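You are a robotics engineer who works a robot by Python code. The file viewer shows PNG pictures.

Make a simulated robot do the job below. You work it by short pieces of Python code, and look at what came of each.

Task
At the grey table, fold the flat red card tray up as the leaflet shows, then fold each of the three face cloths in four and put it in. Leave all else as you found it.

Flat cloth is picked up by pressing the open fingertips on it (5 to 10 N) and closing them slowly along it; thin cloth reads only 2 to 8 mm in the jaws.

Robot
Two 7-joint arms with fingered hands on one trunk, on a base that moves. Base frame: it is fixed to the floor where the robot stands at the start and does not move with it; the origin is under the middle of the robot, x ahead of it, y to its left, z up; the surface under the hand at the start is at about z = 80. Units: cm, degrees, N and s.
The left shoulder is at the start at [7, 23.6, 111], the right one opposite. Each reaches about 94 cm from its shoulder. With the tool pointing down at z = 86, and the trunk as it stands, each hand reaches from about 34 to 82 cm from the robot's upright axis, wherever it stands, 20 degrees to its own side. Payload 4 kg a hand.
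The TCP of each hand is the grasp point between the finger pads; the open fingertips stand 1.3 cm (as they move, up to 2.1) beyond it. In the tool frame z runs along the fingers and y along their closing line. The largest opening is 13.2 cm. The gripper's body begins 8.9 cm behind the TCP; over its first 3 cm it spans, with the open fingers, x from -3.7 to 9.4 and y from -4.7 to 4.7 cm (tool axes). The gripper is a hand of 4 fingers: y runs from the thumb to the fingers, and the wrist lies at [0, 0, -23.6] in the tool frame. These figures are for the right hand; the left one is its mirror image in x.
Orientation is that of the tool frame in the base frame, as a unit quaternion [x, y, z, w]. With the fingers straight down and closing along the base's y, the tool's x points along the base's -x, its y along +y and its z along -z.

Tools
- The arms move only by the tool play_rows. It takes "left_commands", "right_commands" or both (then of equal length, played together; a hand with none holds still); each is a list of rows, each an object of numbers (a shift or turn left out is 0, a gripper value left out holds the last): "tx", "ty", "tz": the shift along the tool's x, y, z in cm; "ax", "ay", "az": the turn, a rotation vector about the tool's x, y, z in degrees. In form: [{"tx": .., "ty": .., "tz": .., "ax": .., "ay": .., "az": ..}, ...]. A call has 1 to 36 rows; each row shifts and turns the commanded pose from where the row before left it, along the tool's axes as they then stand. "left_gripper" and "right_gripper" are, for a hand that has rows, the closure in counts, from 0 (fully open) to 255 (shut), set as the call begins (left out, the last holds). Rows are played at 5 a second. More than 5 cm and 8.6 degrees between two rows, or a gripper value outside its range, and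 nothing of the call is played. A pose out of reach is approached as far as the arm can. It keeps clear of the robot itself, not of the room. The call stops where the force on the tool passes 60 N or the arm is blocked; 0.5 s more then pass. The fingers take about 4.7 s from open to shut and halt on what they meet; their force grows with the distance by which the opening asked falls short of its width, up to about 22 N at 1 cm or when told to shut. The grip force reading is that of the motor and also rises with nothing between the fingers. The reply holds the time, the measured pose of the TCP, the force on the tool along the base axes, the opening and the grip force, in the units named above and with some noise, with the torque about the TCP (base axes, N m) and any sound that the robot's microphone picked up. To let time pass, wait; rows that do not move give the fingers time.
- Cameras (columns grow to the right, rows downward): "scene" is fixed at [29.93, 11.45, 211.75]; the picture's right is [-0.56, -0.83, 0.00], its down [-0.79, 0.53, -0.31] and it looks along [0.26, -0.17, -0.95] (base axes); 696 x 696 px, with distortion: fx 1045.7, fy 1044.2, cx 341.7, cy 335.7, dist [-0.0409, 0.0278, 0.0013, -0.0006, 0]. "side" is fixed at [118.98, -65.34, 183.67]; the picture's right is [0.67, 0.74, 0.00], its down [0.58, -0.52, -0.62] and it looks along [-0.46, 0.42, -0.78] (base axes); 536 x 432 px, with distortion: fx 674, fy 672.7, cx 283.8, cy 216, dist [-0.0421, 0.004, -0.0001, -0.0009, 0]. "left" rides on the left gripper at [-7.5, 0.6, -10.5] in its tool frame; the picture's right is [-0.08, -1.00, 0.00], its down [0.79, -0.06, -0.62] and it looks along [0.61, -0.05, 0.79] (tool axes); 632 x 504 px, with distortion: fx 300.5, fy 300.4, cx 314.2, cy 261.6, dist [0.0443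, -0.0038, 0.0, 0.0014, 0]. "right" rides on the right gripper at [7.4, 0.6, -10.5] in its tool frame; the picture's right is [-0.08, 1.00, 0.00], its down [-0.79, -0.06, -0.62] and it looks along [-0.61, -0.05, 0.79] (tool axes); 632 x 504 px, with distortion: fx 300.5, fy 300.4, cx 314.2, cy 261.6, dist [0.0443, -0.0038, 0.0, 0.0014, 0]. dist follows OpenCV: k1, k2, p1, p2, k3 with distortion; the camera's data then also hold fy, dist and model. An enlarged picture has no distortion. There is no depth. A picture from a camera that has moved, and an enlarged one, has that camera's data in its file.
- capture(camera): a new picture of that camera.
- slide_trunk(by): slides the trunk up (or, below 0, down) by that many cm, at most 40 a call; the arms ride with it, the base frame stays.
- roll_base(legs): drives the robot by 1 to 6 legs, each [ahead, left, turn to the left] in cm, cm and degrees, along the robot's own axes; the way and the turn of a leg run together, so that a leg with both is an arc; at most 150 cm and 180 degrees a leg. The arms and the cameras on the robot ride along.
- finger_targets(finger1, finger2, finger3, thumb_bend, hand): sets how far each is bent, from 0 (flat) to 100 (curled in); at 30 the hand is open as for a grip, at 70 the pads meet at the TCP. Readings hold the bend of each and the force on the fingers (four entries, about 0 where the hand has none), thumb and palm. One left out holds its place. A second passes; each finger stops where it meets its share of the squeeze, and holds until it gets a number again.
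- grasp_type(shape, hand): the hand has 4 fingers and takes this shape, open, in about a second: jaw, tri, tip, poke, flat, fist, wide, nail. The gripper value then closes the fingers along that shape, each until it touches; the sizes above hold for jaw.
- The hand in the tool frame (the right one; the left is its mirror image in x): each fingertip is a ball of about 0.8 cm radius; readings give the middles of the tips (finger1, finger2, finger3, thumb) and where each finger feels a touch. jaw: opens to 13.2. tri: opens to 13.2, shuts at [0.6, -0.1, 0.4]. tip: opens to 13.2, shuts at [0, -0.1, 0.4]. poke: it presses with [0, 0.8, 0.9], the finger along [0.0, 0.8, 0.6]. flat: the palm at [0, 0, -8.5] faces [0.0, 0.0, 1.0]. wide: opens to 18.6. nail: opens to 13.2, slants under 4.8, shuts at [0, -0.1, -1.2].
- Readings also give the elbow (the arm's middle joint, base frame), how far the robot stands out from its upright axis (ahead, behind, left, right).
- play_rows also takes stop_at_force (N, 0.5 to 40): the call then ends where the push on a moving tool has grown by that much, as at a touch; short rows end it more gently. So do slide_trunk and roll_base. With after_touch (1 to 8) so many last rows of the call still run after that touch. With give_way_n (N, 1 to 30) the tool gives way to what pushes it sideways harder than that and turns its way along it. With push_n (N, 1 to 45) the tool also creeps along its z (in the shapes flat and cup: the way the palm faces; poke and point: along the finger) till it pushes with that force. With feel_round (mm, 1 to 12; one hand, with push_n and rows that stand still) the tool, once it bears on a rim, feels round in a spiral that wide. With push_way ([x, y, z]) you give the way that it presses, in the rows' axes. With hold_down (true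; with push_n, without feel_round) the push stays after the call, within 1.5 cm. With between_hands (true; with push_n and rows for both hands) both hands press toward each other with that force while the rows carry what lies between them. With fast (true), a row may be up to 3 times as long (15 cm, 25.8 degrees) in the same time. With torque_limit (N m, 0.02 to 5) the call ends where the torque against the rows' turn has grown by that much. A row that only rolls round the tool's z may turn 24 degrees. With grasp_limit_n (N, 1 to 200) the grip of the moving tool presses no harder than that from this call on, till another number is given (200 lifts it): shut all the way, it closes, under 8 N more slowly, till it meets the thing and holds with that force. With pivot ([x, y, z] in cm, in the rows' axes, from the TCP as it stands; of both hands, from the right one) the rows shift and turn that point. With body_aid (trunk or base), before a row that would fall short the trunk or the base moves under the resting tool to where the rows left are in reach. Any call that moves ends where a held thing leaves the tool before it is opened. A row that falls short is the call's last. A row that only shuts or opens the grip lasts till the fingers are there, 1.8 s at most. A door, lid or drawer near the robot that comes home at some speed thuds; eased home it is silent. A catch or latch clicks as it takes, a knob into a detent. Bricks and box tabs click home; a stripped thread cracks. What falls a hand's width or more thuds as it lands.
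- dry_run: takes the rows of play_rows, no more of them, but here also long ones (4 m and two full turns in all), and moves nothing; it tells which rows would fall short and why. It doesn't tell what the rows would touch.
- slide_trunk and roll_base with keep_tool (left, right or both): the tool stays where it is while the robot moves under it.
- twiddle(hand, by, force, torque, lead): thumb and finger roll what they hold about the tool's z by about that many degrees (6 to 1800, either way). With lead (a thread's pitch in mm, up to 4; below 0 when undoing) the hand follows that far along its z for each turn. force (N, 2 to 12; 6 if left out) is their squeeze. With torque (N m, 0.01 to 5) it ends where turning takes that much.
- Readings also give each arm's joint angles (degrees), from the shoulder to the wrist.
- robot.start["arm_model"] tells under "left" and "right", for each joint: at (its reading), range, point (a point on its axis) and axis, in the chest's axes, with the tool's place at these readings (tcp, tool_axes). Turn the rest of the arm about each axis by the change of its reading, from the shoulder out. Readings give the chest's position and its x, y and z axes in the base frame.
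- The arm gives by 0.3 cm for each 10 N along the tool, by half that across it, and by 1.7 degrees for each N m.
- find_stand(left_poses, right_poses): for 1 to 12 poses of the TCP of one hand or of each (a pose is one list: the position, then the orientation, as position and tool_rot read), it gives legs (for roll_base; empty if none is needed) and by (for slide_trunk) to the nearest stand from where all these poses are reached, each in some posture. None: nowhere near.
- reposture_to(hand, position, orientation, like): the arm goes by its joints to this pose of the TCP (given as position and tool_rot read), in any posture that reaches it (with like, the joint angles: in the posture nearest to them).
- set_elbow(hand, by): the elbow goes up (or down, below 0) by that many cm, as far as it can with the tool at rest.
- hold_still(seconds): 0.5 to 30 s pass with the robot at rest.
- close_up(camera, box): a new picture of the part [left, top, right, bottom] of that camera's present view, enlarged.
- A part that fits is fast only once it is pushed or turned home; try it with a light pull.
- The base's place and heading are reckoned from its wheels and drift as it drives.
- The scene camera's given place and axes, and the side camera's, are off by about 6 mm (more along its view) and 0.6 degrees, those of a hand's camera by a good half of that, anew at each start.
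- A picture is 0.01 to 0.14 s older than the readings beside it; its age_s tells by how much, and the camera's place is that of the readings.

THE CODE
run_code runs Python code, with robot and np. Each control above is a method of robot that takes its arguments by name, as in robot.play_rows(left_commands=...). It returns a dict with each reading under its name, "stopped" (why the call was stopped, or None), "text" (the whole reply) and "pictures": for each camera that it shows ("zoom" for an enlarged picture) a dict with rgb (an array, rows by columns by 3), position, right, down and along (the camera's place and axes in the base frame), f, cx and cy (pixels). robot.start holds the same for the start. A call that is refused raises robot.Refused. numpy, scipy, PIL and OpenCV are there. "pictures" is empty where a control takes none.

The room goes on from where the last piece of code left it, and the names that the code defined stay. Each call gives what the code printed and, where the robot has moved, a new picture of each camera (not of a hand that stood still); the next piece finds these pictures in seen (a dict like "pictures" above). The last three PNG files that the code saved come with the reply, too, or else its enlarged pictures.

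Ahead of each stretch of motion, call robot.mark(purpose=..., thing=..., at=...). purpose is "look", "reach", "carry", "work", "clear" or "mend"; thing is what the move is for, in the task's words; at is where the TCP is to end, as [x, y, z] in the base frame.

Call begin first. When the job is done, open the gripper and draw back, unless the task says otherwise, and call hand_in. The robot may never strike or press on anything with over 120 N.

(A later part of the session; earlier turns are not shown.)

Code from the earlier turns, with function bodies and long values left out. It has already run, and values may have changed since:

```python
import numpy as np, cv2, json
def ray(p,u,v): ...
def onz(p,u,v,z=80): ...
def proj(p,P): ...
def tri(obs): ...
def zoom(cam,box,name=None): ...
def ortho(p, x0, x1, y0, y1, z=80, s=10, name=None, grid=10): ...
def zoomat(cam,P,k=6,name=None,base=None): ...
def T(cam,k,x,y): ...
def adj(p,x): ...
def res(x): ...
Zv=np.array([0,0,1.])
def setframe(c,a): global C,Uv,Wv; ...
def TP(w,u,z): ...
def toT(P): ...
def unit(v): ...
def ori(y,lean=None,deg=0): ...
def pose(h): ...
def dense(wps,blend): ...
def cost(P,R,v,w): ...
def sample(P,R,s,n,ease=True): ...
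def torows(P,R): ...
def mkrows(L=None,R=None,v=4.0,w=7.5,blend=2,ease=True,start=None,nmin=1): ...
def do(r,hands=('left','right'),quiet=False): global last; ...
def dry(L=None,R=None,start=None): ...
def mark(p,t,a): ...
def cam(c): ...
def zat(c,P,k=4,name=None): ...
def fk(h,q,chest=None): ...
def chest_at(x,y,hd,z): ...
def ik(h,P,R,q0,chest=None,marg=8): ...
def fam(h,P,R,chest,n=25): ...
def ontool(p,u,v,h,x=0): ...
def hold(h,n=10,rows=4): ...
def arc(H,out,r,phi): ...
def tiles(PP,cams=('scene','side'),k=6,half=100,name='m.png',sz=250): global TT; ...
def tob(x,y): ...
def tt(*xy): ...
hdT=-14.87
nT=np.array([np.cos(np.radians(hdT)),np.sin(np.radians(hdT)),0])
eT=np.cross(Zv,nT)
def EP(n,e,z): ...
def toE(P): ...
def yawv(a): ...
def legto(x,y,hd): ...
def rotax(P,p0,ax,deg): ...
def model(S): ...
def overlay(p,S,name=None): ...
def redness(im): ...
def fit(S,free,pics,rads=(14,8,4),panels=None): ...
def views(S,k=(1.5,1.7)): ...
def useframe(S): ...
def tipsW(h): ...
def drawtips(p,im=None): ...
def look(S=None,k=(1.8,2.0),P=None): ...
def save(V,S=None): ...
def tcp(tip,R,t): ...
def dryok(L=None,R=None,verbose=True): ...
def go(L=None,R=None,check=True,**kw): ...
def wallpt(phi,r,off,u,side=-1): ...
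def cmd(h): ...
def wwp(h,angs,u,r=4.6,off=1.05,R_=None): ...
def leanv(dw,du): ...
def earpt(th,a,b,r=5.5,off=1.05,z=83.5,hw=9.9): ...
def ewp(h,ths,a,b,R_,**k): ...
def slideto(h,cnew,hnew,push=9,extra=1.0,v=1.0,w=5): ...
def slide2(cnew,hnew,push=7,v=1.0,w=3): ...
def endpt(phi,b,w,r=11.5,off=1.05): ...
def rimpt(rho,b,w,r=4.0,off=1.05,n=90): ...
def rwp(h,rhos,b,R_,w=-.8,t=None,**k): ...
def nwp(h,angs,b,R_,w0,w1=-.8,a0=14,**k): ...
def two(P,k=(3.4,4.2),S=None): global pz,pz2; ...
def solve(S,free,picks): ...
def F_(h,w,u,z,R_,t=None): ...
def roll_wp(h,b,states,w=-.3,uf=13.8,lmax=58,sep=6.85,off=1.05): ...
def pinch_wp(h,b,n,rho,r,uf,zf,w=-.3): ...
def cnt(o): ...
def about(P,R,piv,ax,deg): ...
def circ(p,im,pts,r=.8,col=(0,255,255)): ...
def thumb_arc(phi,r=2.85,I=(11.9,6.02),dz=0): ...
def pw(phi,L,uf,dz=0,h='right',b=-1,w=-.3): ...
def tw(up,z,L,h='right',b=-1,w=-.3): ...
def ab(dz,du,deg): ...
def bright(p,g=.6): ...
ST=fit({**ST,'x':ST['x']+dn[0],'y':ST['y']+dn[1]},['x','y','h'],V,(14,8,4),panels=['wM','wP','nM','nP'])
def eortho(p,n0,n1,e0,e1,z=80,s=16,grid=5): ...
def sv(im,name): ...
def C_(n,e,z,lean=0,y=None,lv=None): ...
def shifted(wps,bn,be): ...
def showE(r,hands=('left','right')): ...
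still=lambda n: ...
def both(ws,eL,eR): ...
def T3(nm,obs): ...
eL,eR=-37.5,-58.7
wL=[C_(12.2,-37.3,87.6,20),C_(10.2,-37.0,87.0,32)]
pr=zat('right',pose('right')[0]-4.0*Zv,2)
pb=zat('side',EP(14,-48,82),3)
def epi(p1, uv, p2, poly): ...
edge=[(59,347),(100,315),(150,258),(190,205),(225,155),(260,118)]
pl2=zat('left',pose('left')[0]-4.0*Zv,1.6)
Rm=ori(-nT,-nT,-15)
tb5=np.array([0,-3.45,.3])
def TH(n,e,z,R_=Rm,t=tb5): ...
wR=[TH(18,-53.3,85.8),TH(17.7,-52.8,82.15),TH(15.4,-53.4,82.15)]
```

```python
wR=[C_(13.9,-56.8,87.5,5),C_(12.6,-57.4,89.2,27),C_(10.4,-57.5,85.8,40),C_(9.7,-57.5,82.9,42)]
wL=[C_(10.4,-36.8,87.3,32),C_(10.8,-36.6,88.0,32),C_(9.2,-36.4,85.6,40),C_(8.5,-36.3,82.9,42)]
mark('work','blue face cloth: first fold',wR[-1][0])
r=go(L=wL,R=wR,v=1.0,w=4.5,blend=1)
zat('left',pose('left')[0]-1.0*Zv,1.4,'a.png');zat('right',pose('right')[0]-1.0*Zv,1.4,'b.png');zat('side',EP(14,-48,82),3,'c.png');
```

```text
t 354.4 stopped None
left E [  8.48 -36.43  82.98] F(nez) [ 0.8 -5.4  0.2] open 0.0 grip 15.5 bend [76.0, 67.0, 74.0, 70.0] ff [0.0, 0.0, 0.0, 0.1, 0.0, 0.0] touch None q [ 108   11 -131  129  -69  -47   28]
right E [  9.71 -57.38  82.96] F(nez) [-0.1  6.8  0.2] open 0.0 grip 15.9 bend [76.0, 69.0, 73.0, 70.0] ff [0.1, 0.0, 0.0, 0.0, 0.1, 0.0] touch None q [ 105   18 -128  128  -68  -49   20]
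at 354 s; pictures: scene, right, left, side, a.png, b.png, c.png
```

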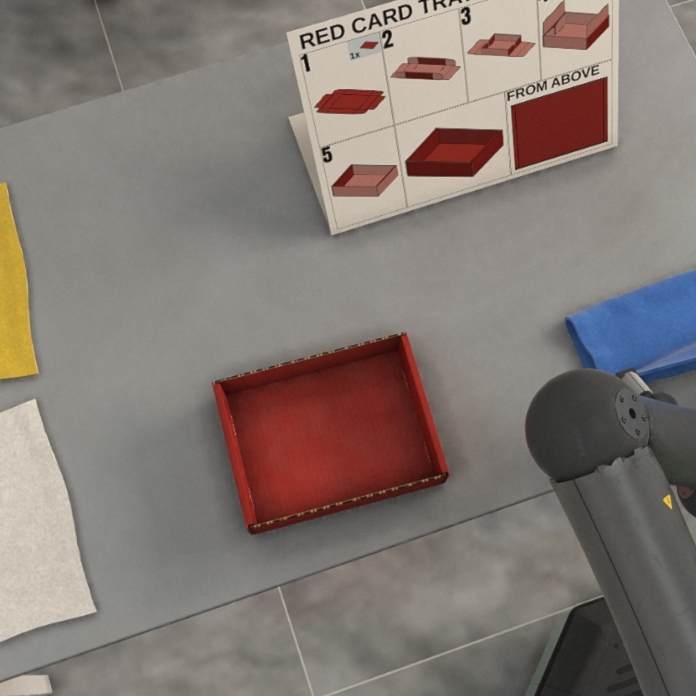

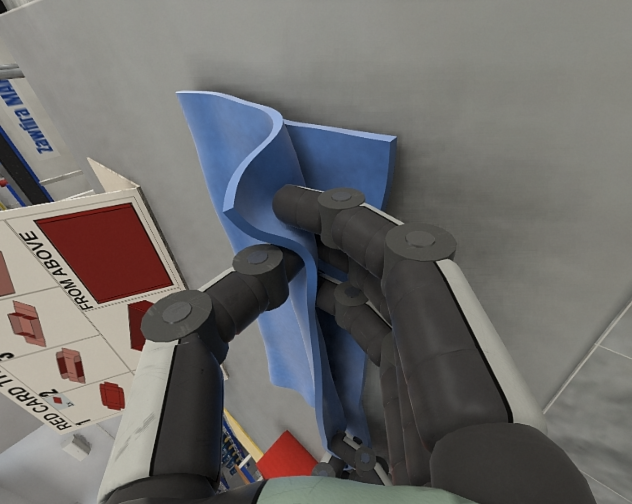

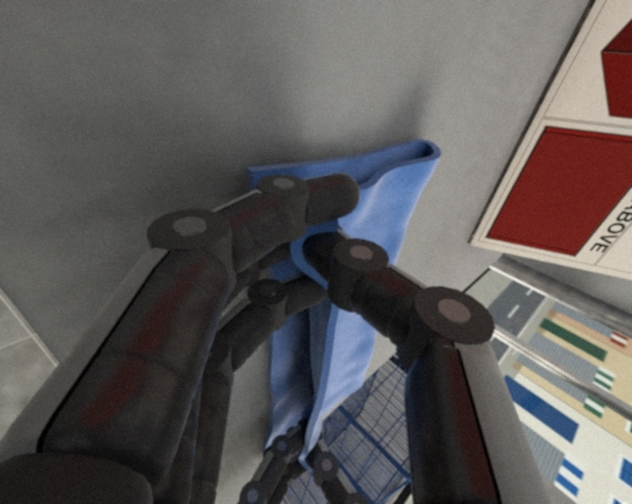

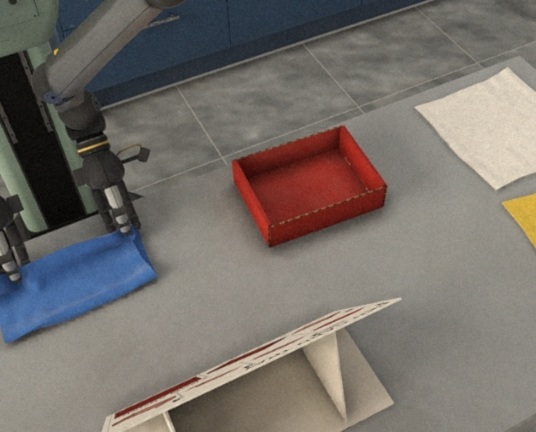

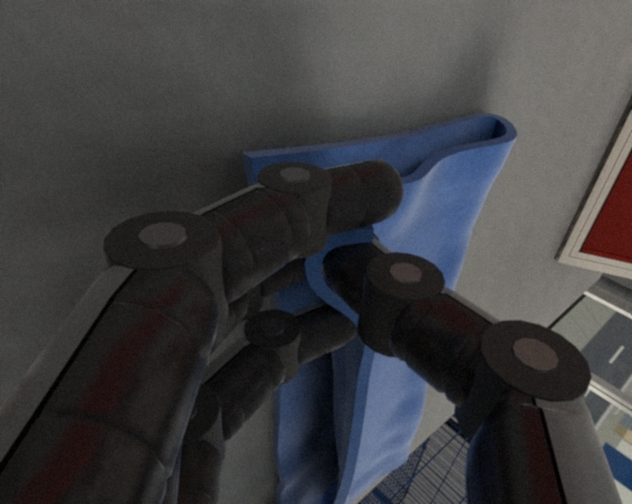

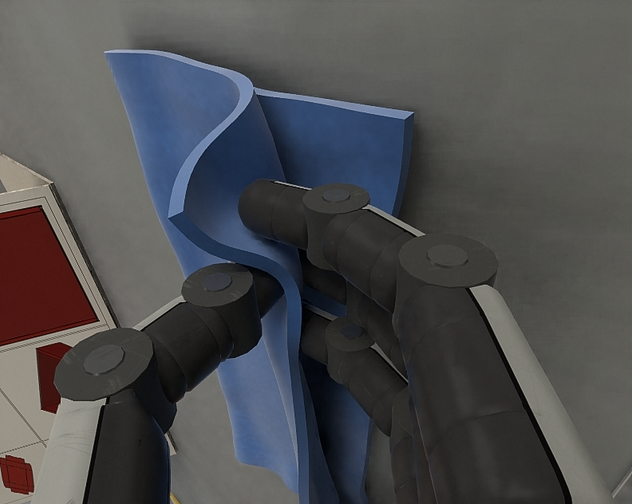

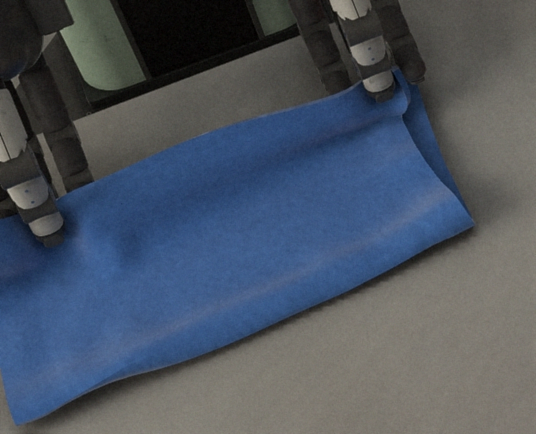

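```python
wL,wR=both([(7.6,83.5,34)],-36.5,-57.5);wR=[C_(8.8,-57.5,83.5,34)]
mark('clear','blue face cloth',EP(3.5,-47,88))
go(L=wL,R=wR,v=.3,w=1.8,ease=False,left_gripper=cnt(3.2),right_gripper=cnt(3.2),quiet=True)
wL=[C_(5.2,-36.3,83.2,16),C_(3.0,-36.1,83.4,10),C_(3.0,-36.3,88,8),(np.array(EP(9,-42,93)),ori(unit(eT-.6*nT)))]
wR=[C_(6.2,-58.3,83.2,16),C_(3.6,-59.0,83.4,10),C_(3.5,-62,88,8),C_(4,-72,97,5)]
r=go(L=wL,R=wR,v=1.6,w=6,blend=1.2)
pb=zat('side',EP(15,-48,80),2.4,'a.png');sv(eortho(pb,-2,38,-68,-28,z=80.4),'b.png')
```

```text
t 360.9 stopped None
left E [  8.99 -41.98  92.97] F(nez) [0.2 0.1 0.5] open 3.23 grip 0.0 bend [60.0, 60.0, 61.0, 60.0] ff [0.0, 0.0, 0.0, 0.0, 0.0, 0.0] touch None q [ 123   12 -122  102  -60   26  -61]
right E [  3.98 -71.98  96.97] F(nez) [-0.1  0.3 -0.2] open 3.23 grip 0.2 bend [60.0, 60.0, 60.0, 60.0] ff [0.0, 0.0, 0.0, 0.1, 0.0, 0.1] touch None q [ 133   50 -123  125  -75   17  -19]
at 361 s; pictures: scene, right, left, side, a.png, b.png
```

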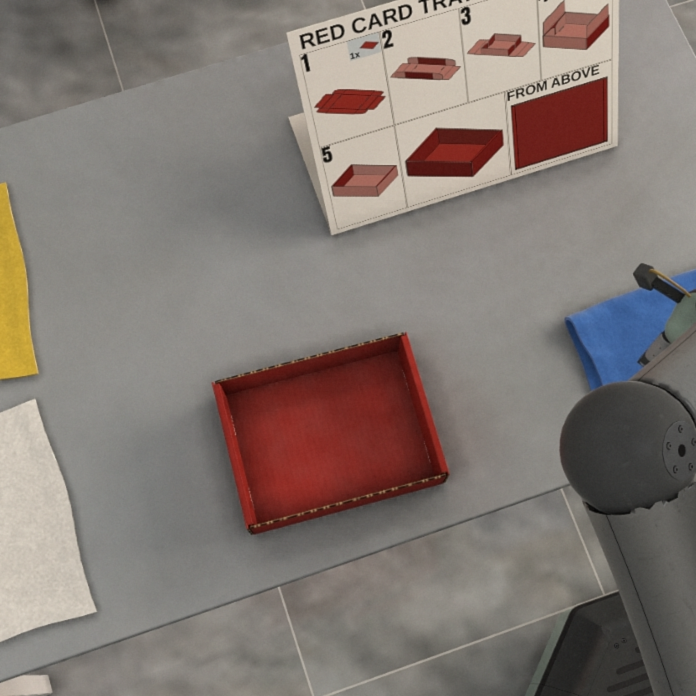

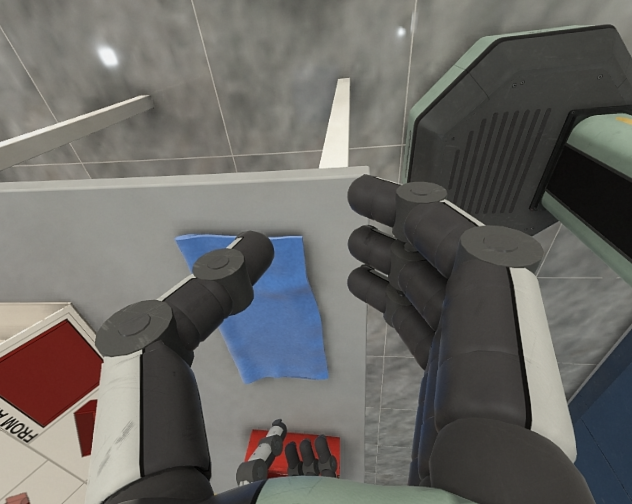

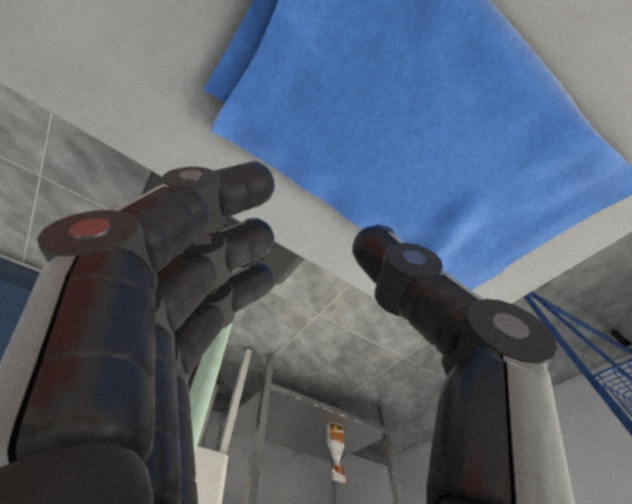

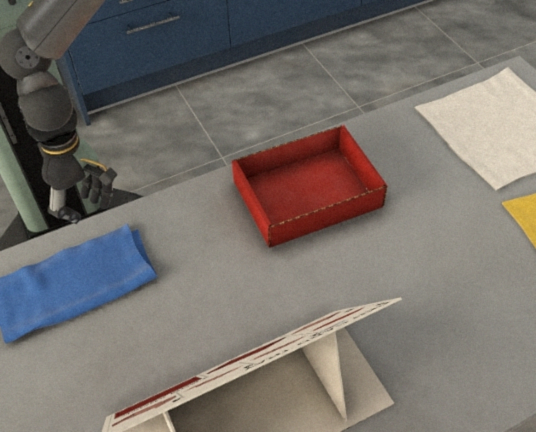

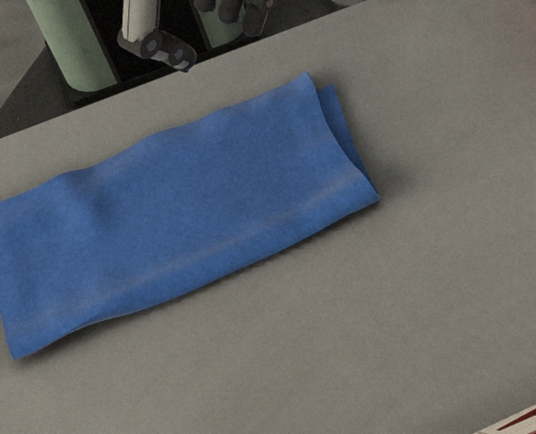

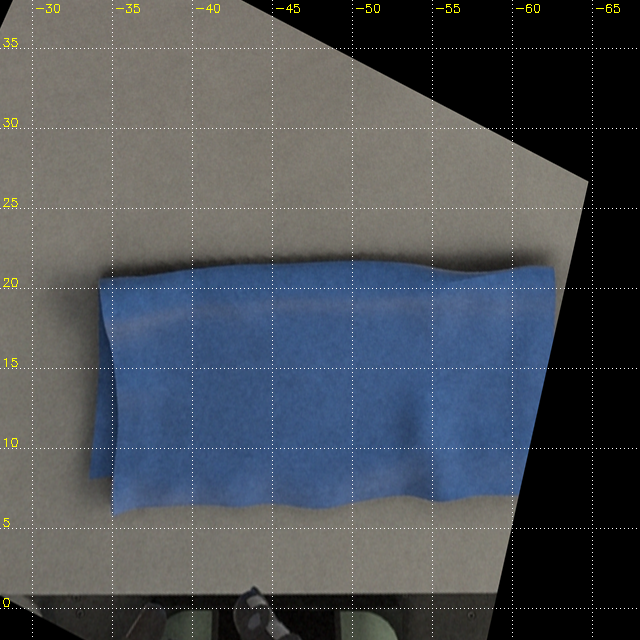

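```python
pr=cam('right');pl=cam('left')
sv(eortho(pr,-2,38,-68,-28,z=80.4),'a.png');sv(eortho(pl,-2,38,-68,-28,z=80.4),'b.png');zat('right',EP(13,-61,80.4),3.5,'c.png')
RLe=ori(eT)
wL=[(np.array(EP(14,-48,86)),RLe),(np.array(EP(14,-48,82)),RLe),(np.array(EP(14,-48,103)),RLe),(TP(0,-9,103),ori(Uv)),(TP(0,-9,93),ori(Uv)),(TP(0,1,83),ori(Uv,Uv,20))]
print(dryok(L=wL))
```

```text
True
at 361 s; pictures: scene, side, a.png, b.png, c.png
```

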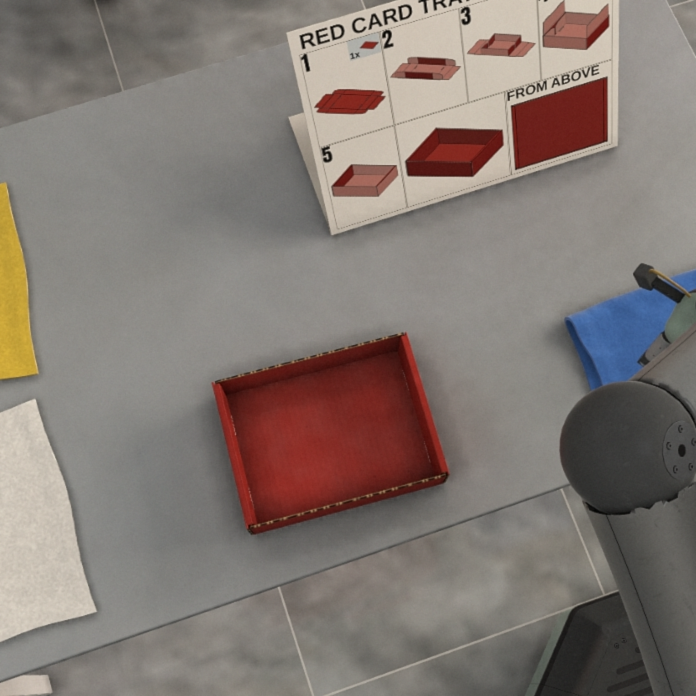

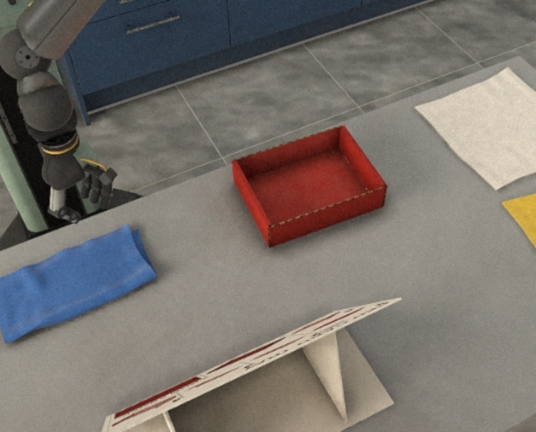

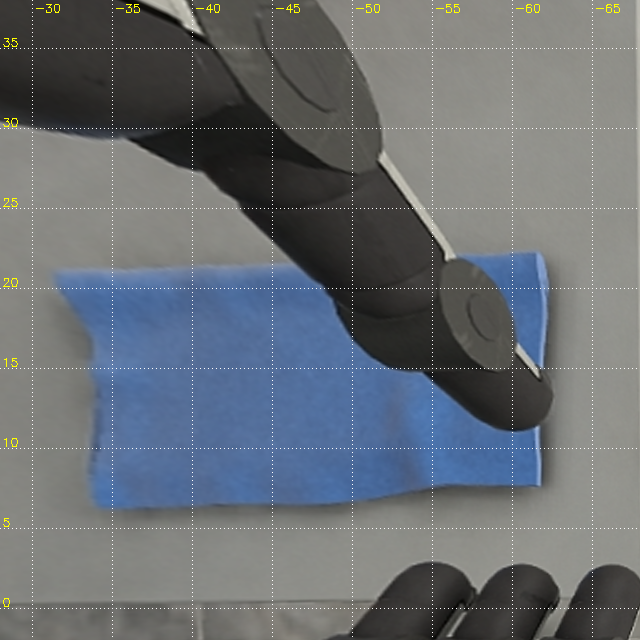

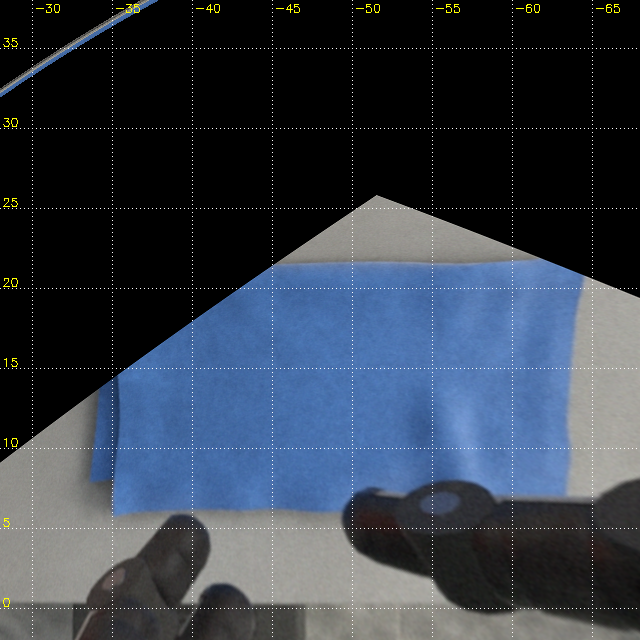

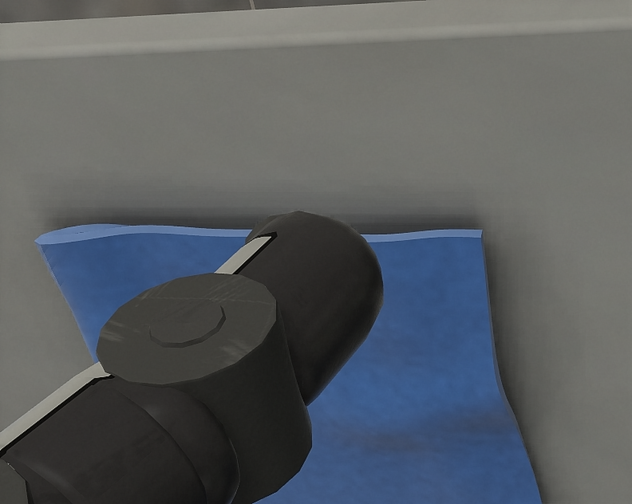

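```python
ye=unit(eT-.028*nT);RLe=ori(ye,-ye,1.5)
wL=[(np.array(EP(13.8,-48.1,87)),RLe),(np.array(EP(13.8,-48.1,82.6)),RLe)]
mark('reach','middle of the half-folded blue face cloth',wL[-1][0])
go(L=wL,v=1.8,w=6,blend=1.5,left_gripper=cnt(6.5),quiet=True)
r=do(robot.play_rows(left_commands=still(4),push_n=8),['left'])
mark('work','half-folded blue face cloth: pinch up its middle',wL[-1][0])
r=do(robot.play_rows(left_commands=still(8),push_n=8,left_gripper=255,grasp_limit_n=7),['left'])
pb=zat('side',EP(15,-48,80),2.4,'a.png');sv(eortho(pb,-2,38,-68,-28,z=80.4),'b.png');zat('right',EP(14,-50,81),2.5,'c.png');
```

```text
t 364.4 stopped None
left E [ 13.75 -48.09  81.73] F(nez) [-1.3  0.1  5.5] open 6.43 grip 0.0 bend [50.0, 50.0, 50.0, 51.0] ff [0.1, 0.0, 0.0, 0.0, 0.0, 0.0] touch None q [ 109   -4 -130   80  -53   26  -93]
t 369.5 stopped None
left E [ 13.79 -48.09  81.77] F(nez) [-0.1  1.5  8.4] open 0.54 grip 7.4 bend [72.0, 70.0, 72.0, 65.0] ff [0.0, 0.1, 0.1, 0.1, 0.0, 0.0] touch None q [ 109   -4 -130   80  -53   25  -93]
at 370 s; pictures: scene, left, side, a.png, b.png, c.png
```

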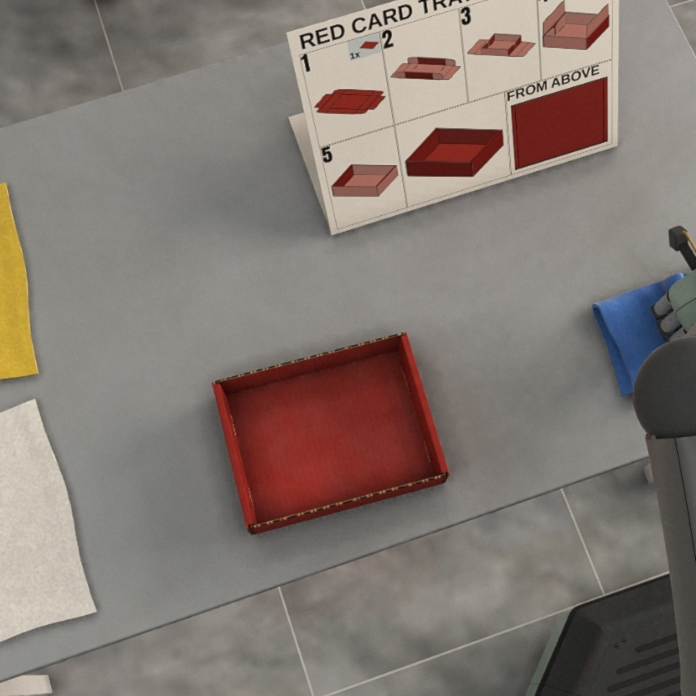

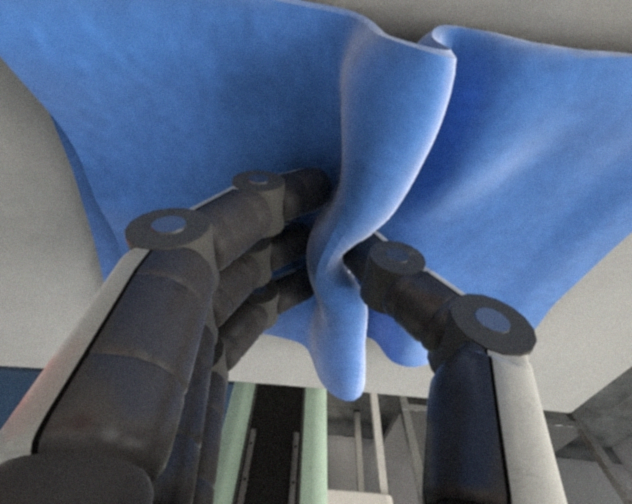

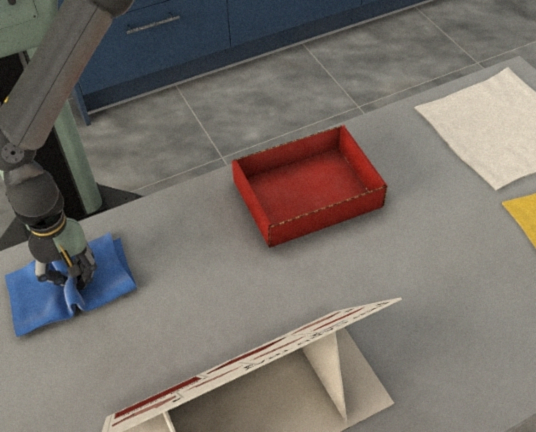

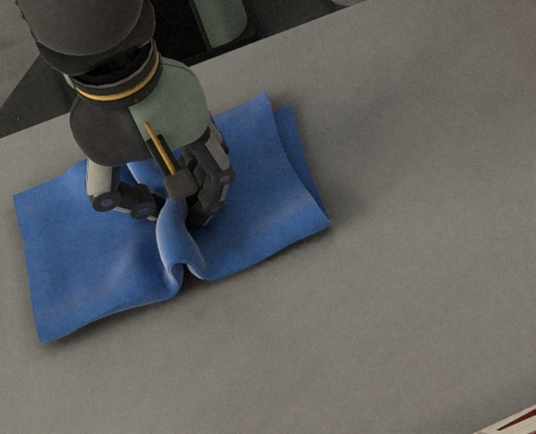

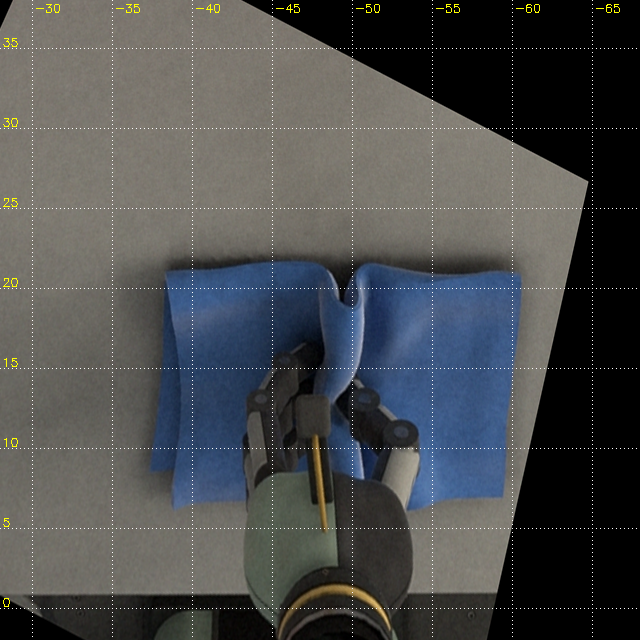

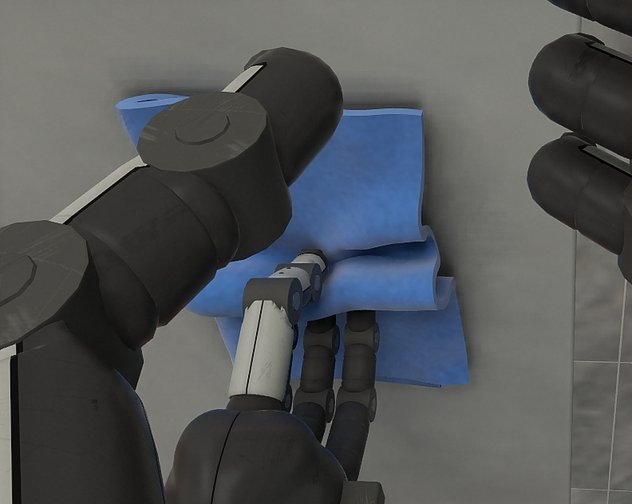

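```python
P,R=pose('left')
wL=[(P+8*Zv,R),(P+15*Zv+1.5*eT,R),(np.array(EP(14.5,-38,101)),ori(unit(eT+Uv)))]
mark('carry','blue face cloth, folded in four, to the red tray',TP(0,1,83))
r=go(L=wL,v=1.6,w=5,blend=3,left_gripper=255,grasp_limit_n=20,start={'left':cmd('left')})
P=pose('left')[0]
zat('side',P-7*Zv,3.2,'a.png');zat('left',P-5*Zv,1.3,'b.png');zat('right',P-7*Zv,2.5,'c.png');
```

```text
t 373.4 stopped None
left E [ 14.51 -37.93 100.99] F(nez) [ 0.2  0.1 -0.2] open 0.38 grip 20.2 bend [73.0, 70.0, 73.0, 65.0] ff [0.0, 0.0, 0.0, 0.0, 0.0, 0.1] touch None q [ 131   12 -128   90  -62   40 -107]
at 375 s; pictures: scene, left, side, a.png, b.png, c.png
```

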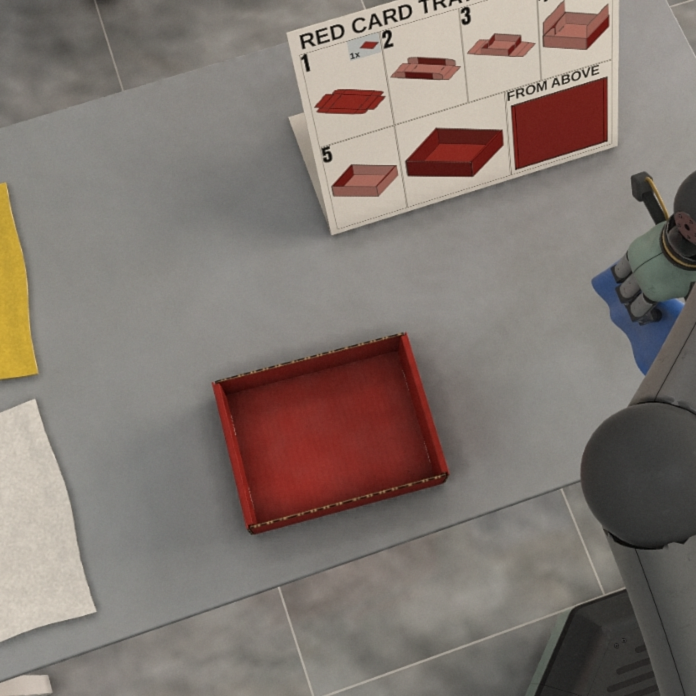

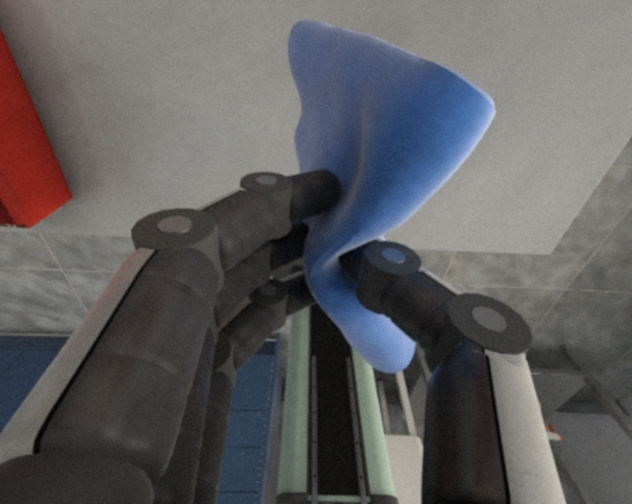

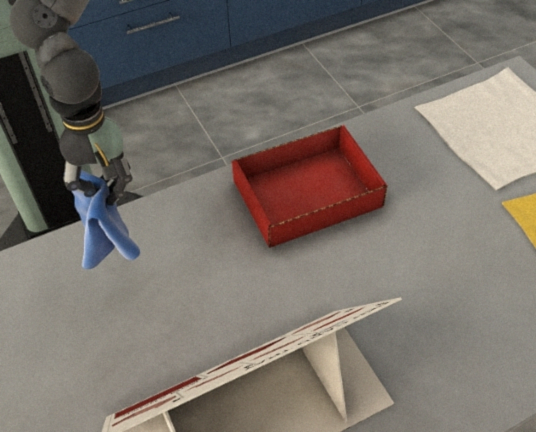

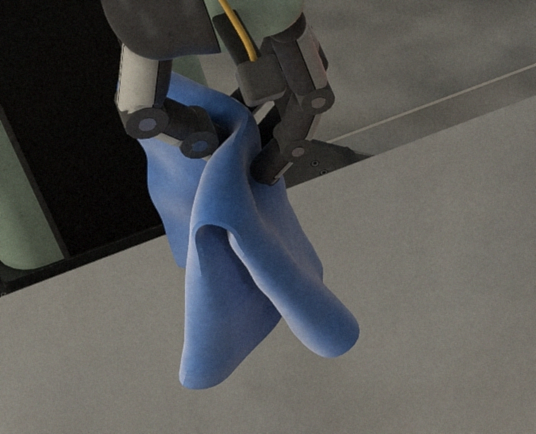

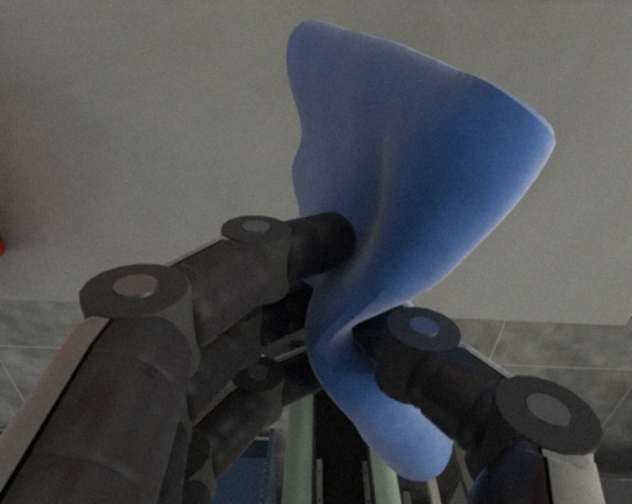

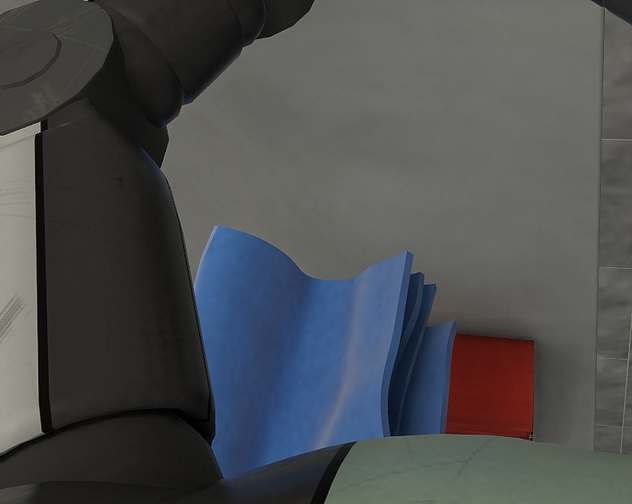

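```python
P=pose('left')[0];print(toE(P))
pa=zat('side',P-7*Zv,3.2);pl=zat('left',P-5*Zv,1.3);pr=zat('right',P-7*Zv,2.5);ps=zat('scene',P-7*Zv,5,'a.png')
T3('trail crease corner',[(pa,186,384),(pr,217,227)])
T3('lead crease corner',[(pa,352,340),(pl,298,24)])
T3('ridge far end',[(pa,213,226),(pl,553,135)])
T3('trail free corner',[(pa,180,266),(pr,408,252)])
for uv in[(421,273),(434,284),(455,322)]:
    o,d=ray(pr,*uv);print(uv,[toE(o+d*(z-o[2])/d[2]) for z in(89,90)])
```

```text
[ 14.51 -37.93 100.99]
trail crease corner [ 19.21 -45.25  89.25] [0.09 0.09]
lead crease corner [ 21.92 -36.66  90.86] [0.14 0.14]
ridge far end [ 20.93 -41.67 103.02] [0.6 0.6]
trail free corner [ 10.33 -43.02  88.63] [0.42 0.42]
(421, 273) [array([  9.59, -40.99,  89.  ]), array([  9.2 , -43.08,  90.  ])]
(434, 284) [array([  9.04, -39.88,  89.  ]), array([  8.68, -42.03,  90.  ])]
(455, 322) [array([  8.34, -35.59,  89.  ]), array([  8.02, -37.97,  90.  ])]
at 376 s; pictures: a.png
```

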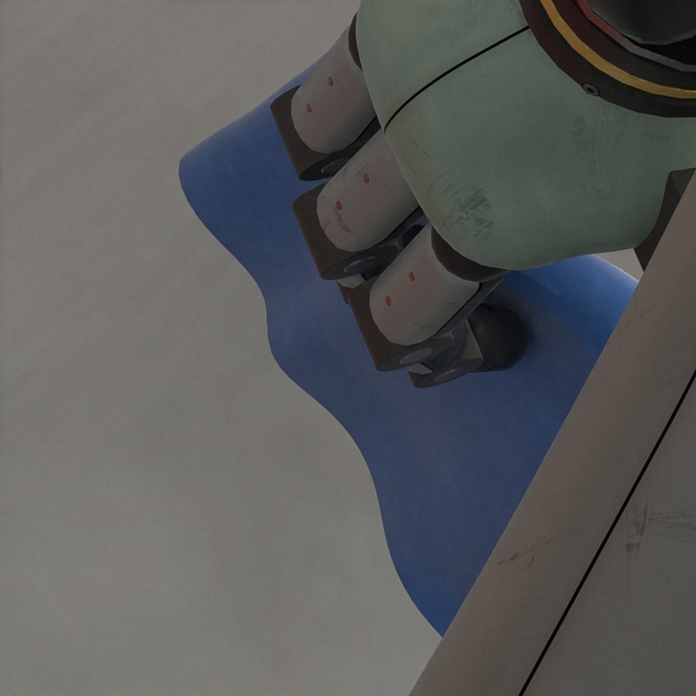

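```python
def TT(w,u,z,lean,b=1): return (TP(w,u,z),ori(b*Uv,b*Uv,lean))
wL=[TT(-1,-18,101.5,18),TT(-.5,-1,98.5,40)]
r=go(L=wL,v=2.2,w=4,blend=5,tail=2)
P=pose('left')[0];print(toT(P))
pa=zat('side',P-7*Zv-4*Uv,3.2,'a.png');pl=zat('left',P-4*Zv-4*Uv,1.2,'b.png');ps=zat('scene',P-7*Zv-4*Uv,3.6,'c.png')
```

```text
['left hand would fall short: row 2 (row 2: joint 3, 7 at its end (1 is at the shoulder); short by 3.3 cm and 4.0 degrees; another posture of the arm reaches the last pose; with body_aid the robot looks for a place from which the rows are in reach)']
Traceback (most recent call last):
  File "code140", line 3, in <module>
    r=go(L=wL,v=2.2,w=4,blend=5,tail=2)
  File "code36", line 16, in go
    if check and not dryok(L,R): raise RuntimeError('out of reach')
                                 ^^^^^^^^^^^^^^^^^^^^^^^^^^^^^^^^^^
RuntimeError: out of reach
at 376 s; pictures: scene, side
```

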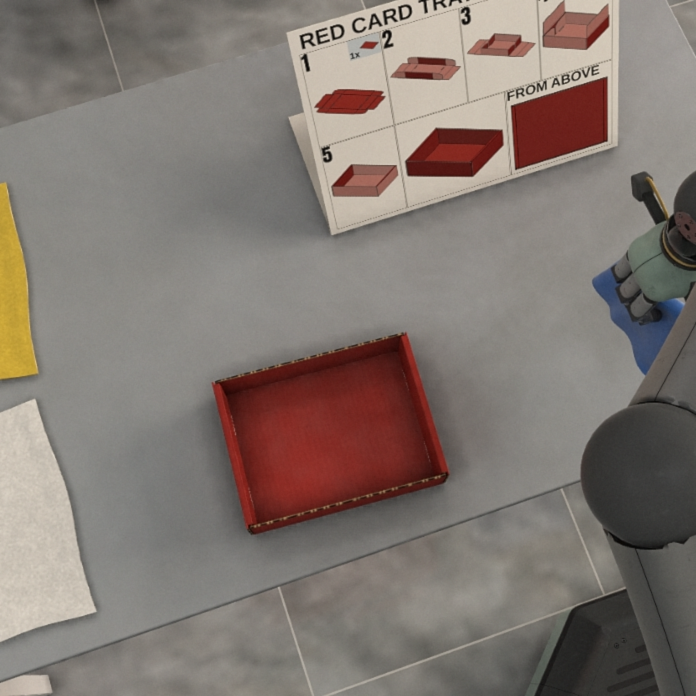

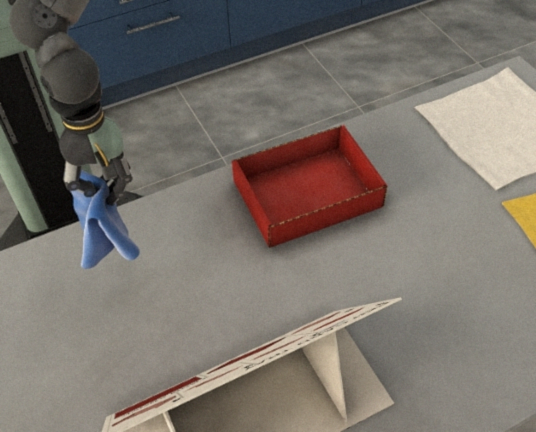

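```python
bn,be=-42,-20
wL=[TT(-.5,-1,98.5,40),TT(-.5,-1,88,40),TT(-.5,3,83,15)]
print(dryok(L=shifted([(pose('left')[0]+26*eT,pose('left')[1])]+wL,bn,be)))
B=EP(bn,be,0)
r=do(robot.roll_base(legs=[legto(B[0],B[1],hdT)]),['left'])
r=go(L=wL[:1],v=1.6,w=5,tail=2)
P=pose('left')[0];print(toT(P))
pa=zat('side',P-7*Zv-4*Uv,3.2,'a.png');pl=zat('left',P-4*Zv-4*Uv,1.2,'b.png');ps=zat('scene',P-7*Zv-4*Uv,3.6,'c.png')
```

```text
True
t 378.3 stopped None
left E [ 14.26 -11.02 101.02] F(nez) [0.5 0.1 0.1] open 0.38 grip 20.1 bend [73.0, 70.0, 74.0, 65.0] ff [0.0, 0.0, 0.1, 0.0, 0.0, 0.0] touch None q [ 131   12 -127   91  -62   40 -106]
t 381.9 stopped None
left E [14.87 -0.58 98.48] F(nez) [ 0.4 -0.1 -0.3] open 0.38 grip 20.5 bend [74.0, 70.0, 74.0, 65.0] ff [0.1, 0.1, 0.1, 0.1, 0.0, 0.1] touch None q [ 120   51 -124   94  -45   46 -126]
[-0.44 -1.08 98.48]
at 383 s; pictures: scene, right, left, side, a.png, b.png, c.png
```

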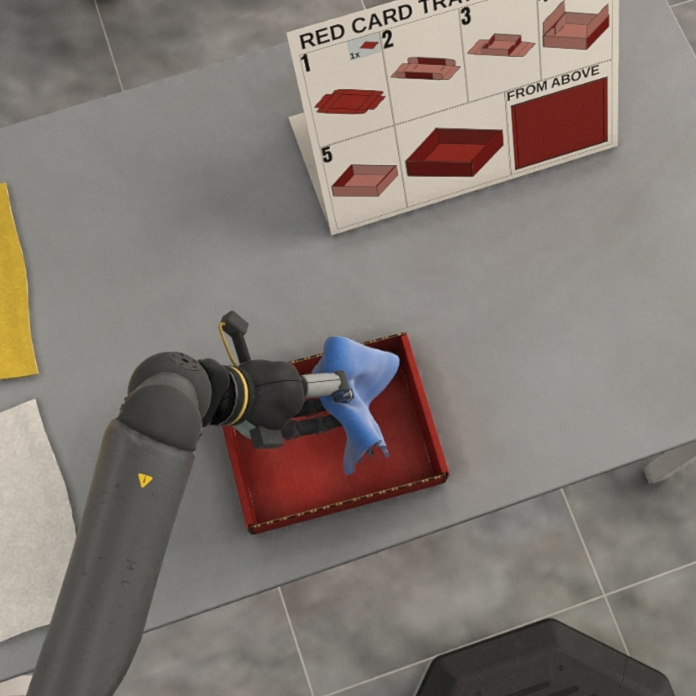

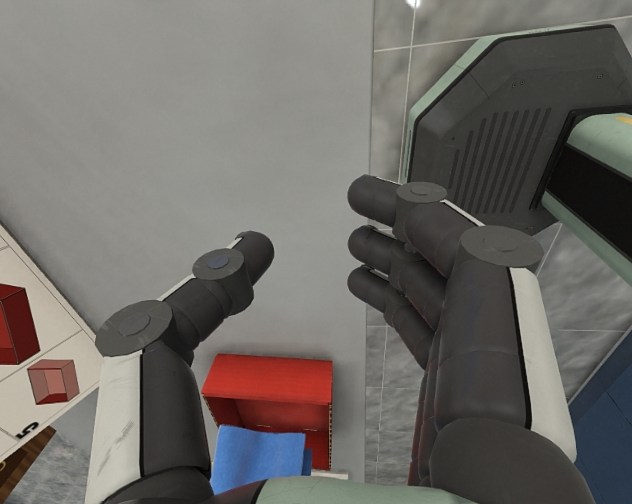

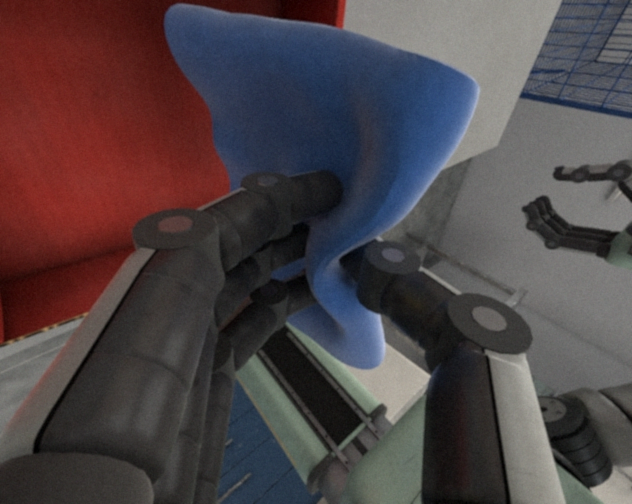

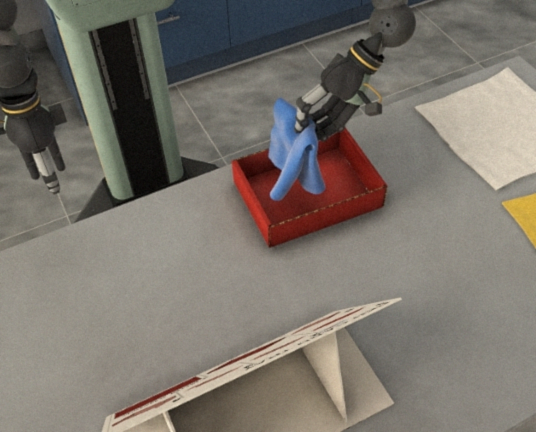

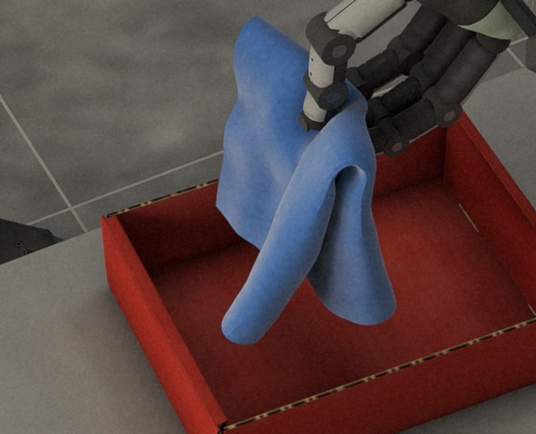

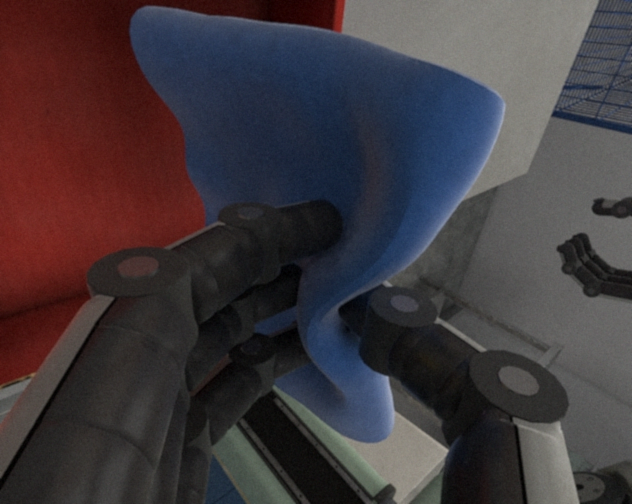

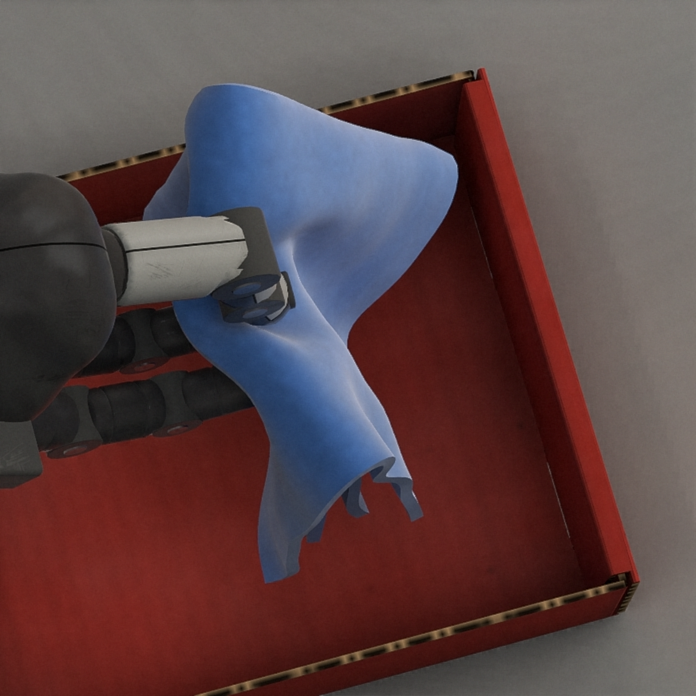

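```python
def T4(nm,obs):
    X,e=tri(obs);print(nm,toT(X),np.round(e,2));return X
T4('trail crease corner',[(pa,232,338),(ps,456,165)])
T4('trail free corner',[(pa,217,207),(ps,423,518)])
T4('lead crease corner',[(pa,392,312),(pl,138,18),(ps,150,208)])
T4('ridge far',[(pa,352,167),(ps,215,86)])
T4('ridge near',[(pa,252,18),(ps,392,458)])
o,d=ray(ps,265,582);print('lead free',[toT(o+d*(z-o[2])/d[2]) for z in(87,88.5)])
# where the hand truly is: thumb and tray seen by the hand camera
pl0=cam('left');sv(overlay(pl0,ST),'a.png');pr0=cam('right');sv(overlay(pr0,ST),'b.png')
sv(circ(ps,ps['rgb'].copy(),tipsW('left')),'c.png')
```

```text
trail crease corner [  5.36 -10.31  89.22] [0.2 0.2]
trail free corner [-5.8  -6.25 87.8 ] [0.04 0.04]
lead crease corner [ 6.74 -0.34 88.37] [0.1  0.16 0.2 ]
ridge far [  6.31  -2.86 101.02] [0.27 0.27]
ridge near [ -6.23  -4.12 102.03] [0.51 0.51]
lead free [array([-6.32, -0.62, 87.  ]), array([-6.59, -0.55, 88.5 ])]
at 383 s; pictures: a.png, b.png, c.png
```

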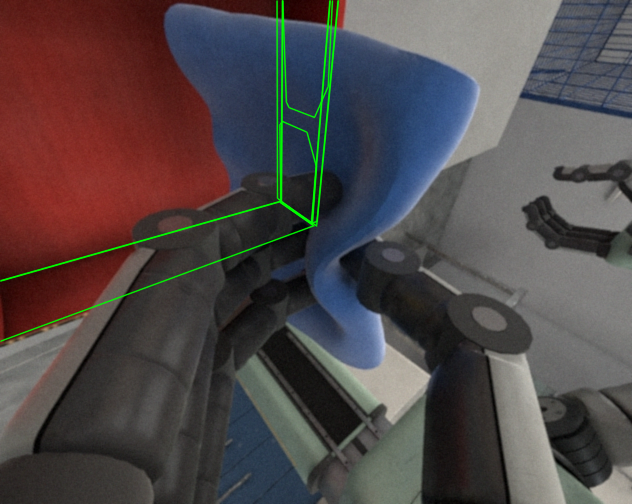

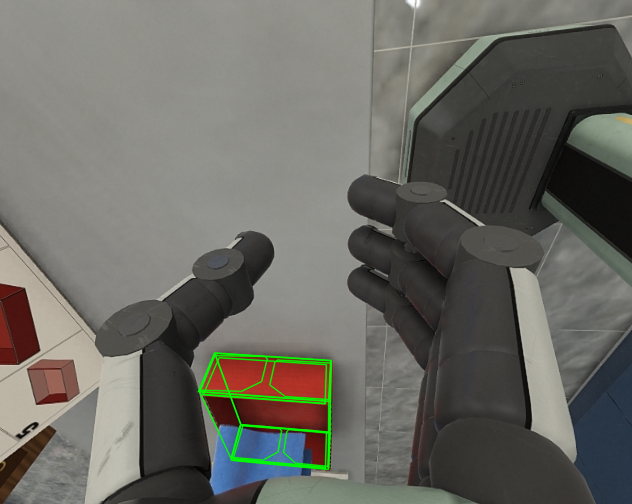

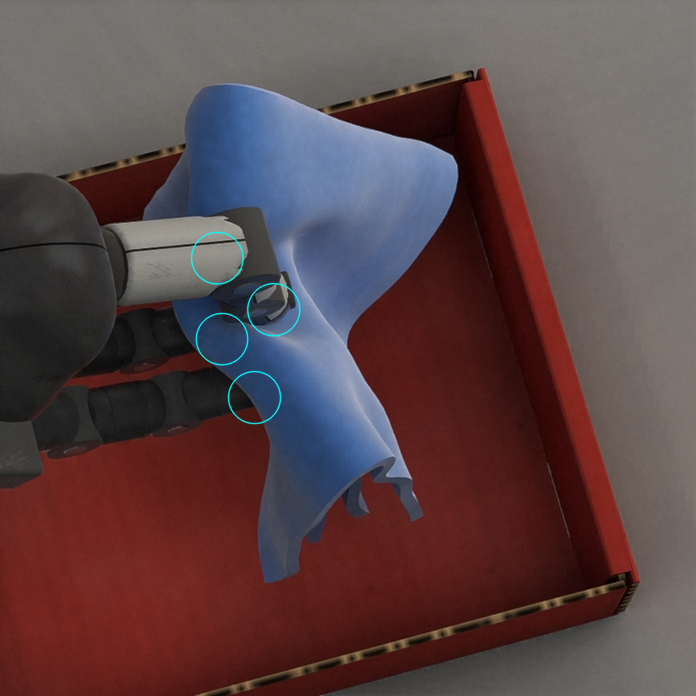

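```python
wL=[TT(-.5,-.8,94.2,40),TT(-.5,-6.8,92.8,38),TT(-.5,-7.2,91.0,38)]
r=go(L=wL,v=1.2,w=4,blend=1.2,tail=1)
P=pose('left')[0];print(toT(P))
pa=zat('side',TP(0,-5,85),3.2,'a.png');pl=cam('left');ps=zat('scene',TP(0,-5,85),3.6,'c.png')
```

```text
t 385.7 stopped None
left E [14.45 -6.74 91.03] F(nez) [ 0.  -0.1  0. ] open 0.38 grip 19.8 bend [74.0, 70.0, 74.0, 65.0] ff [0.0, 0.0, 0.0, 0.1, 0.1, 0.0] touch None q [ 109   46 -122   97  -38   35 -121]
[-0.49 -7.25 91.03]
at 386 s; pictures: scene, left, side, a.png, c.png
```

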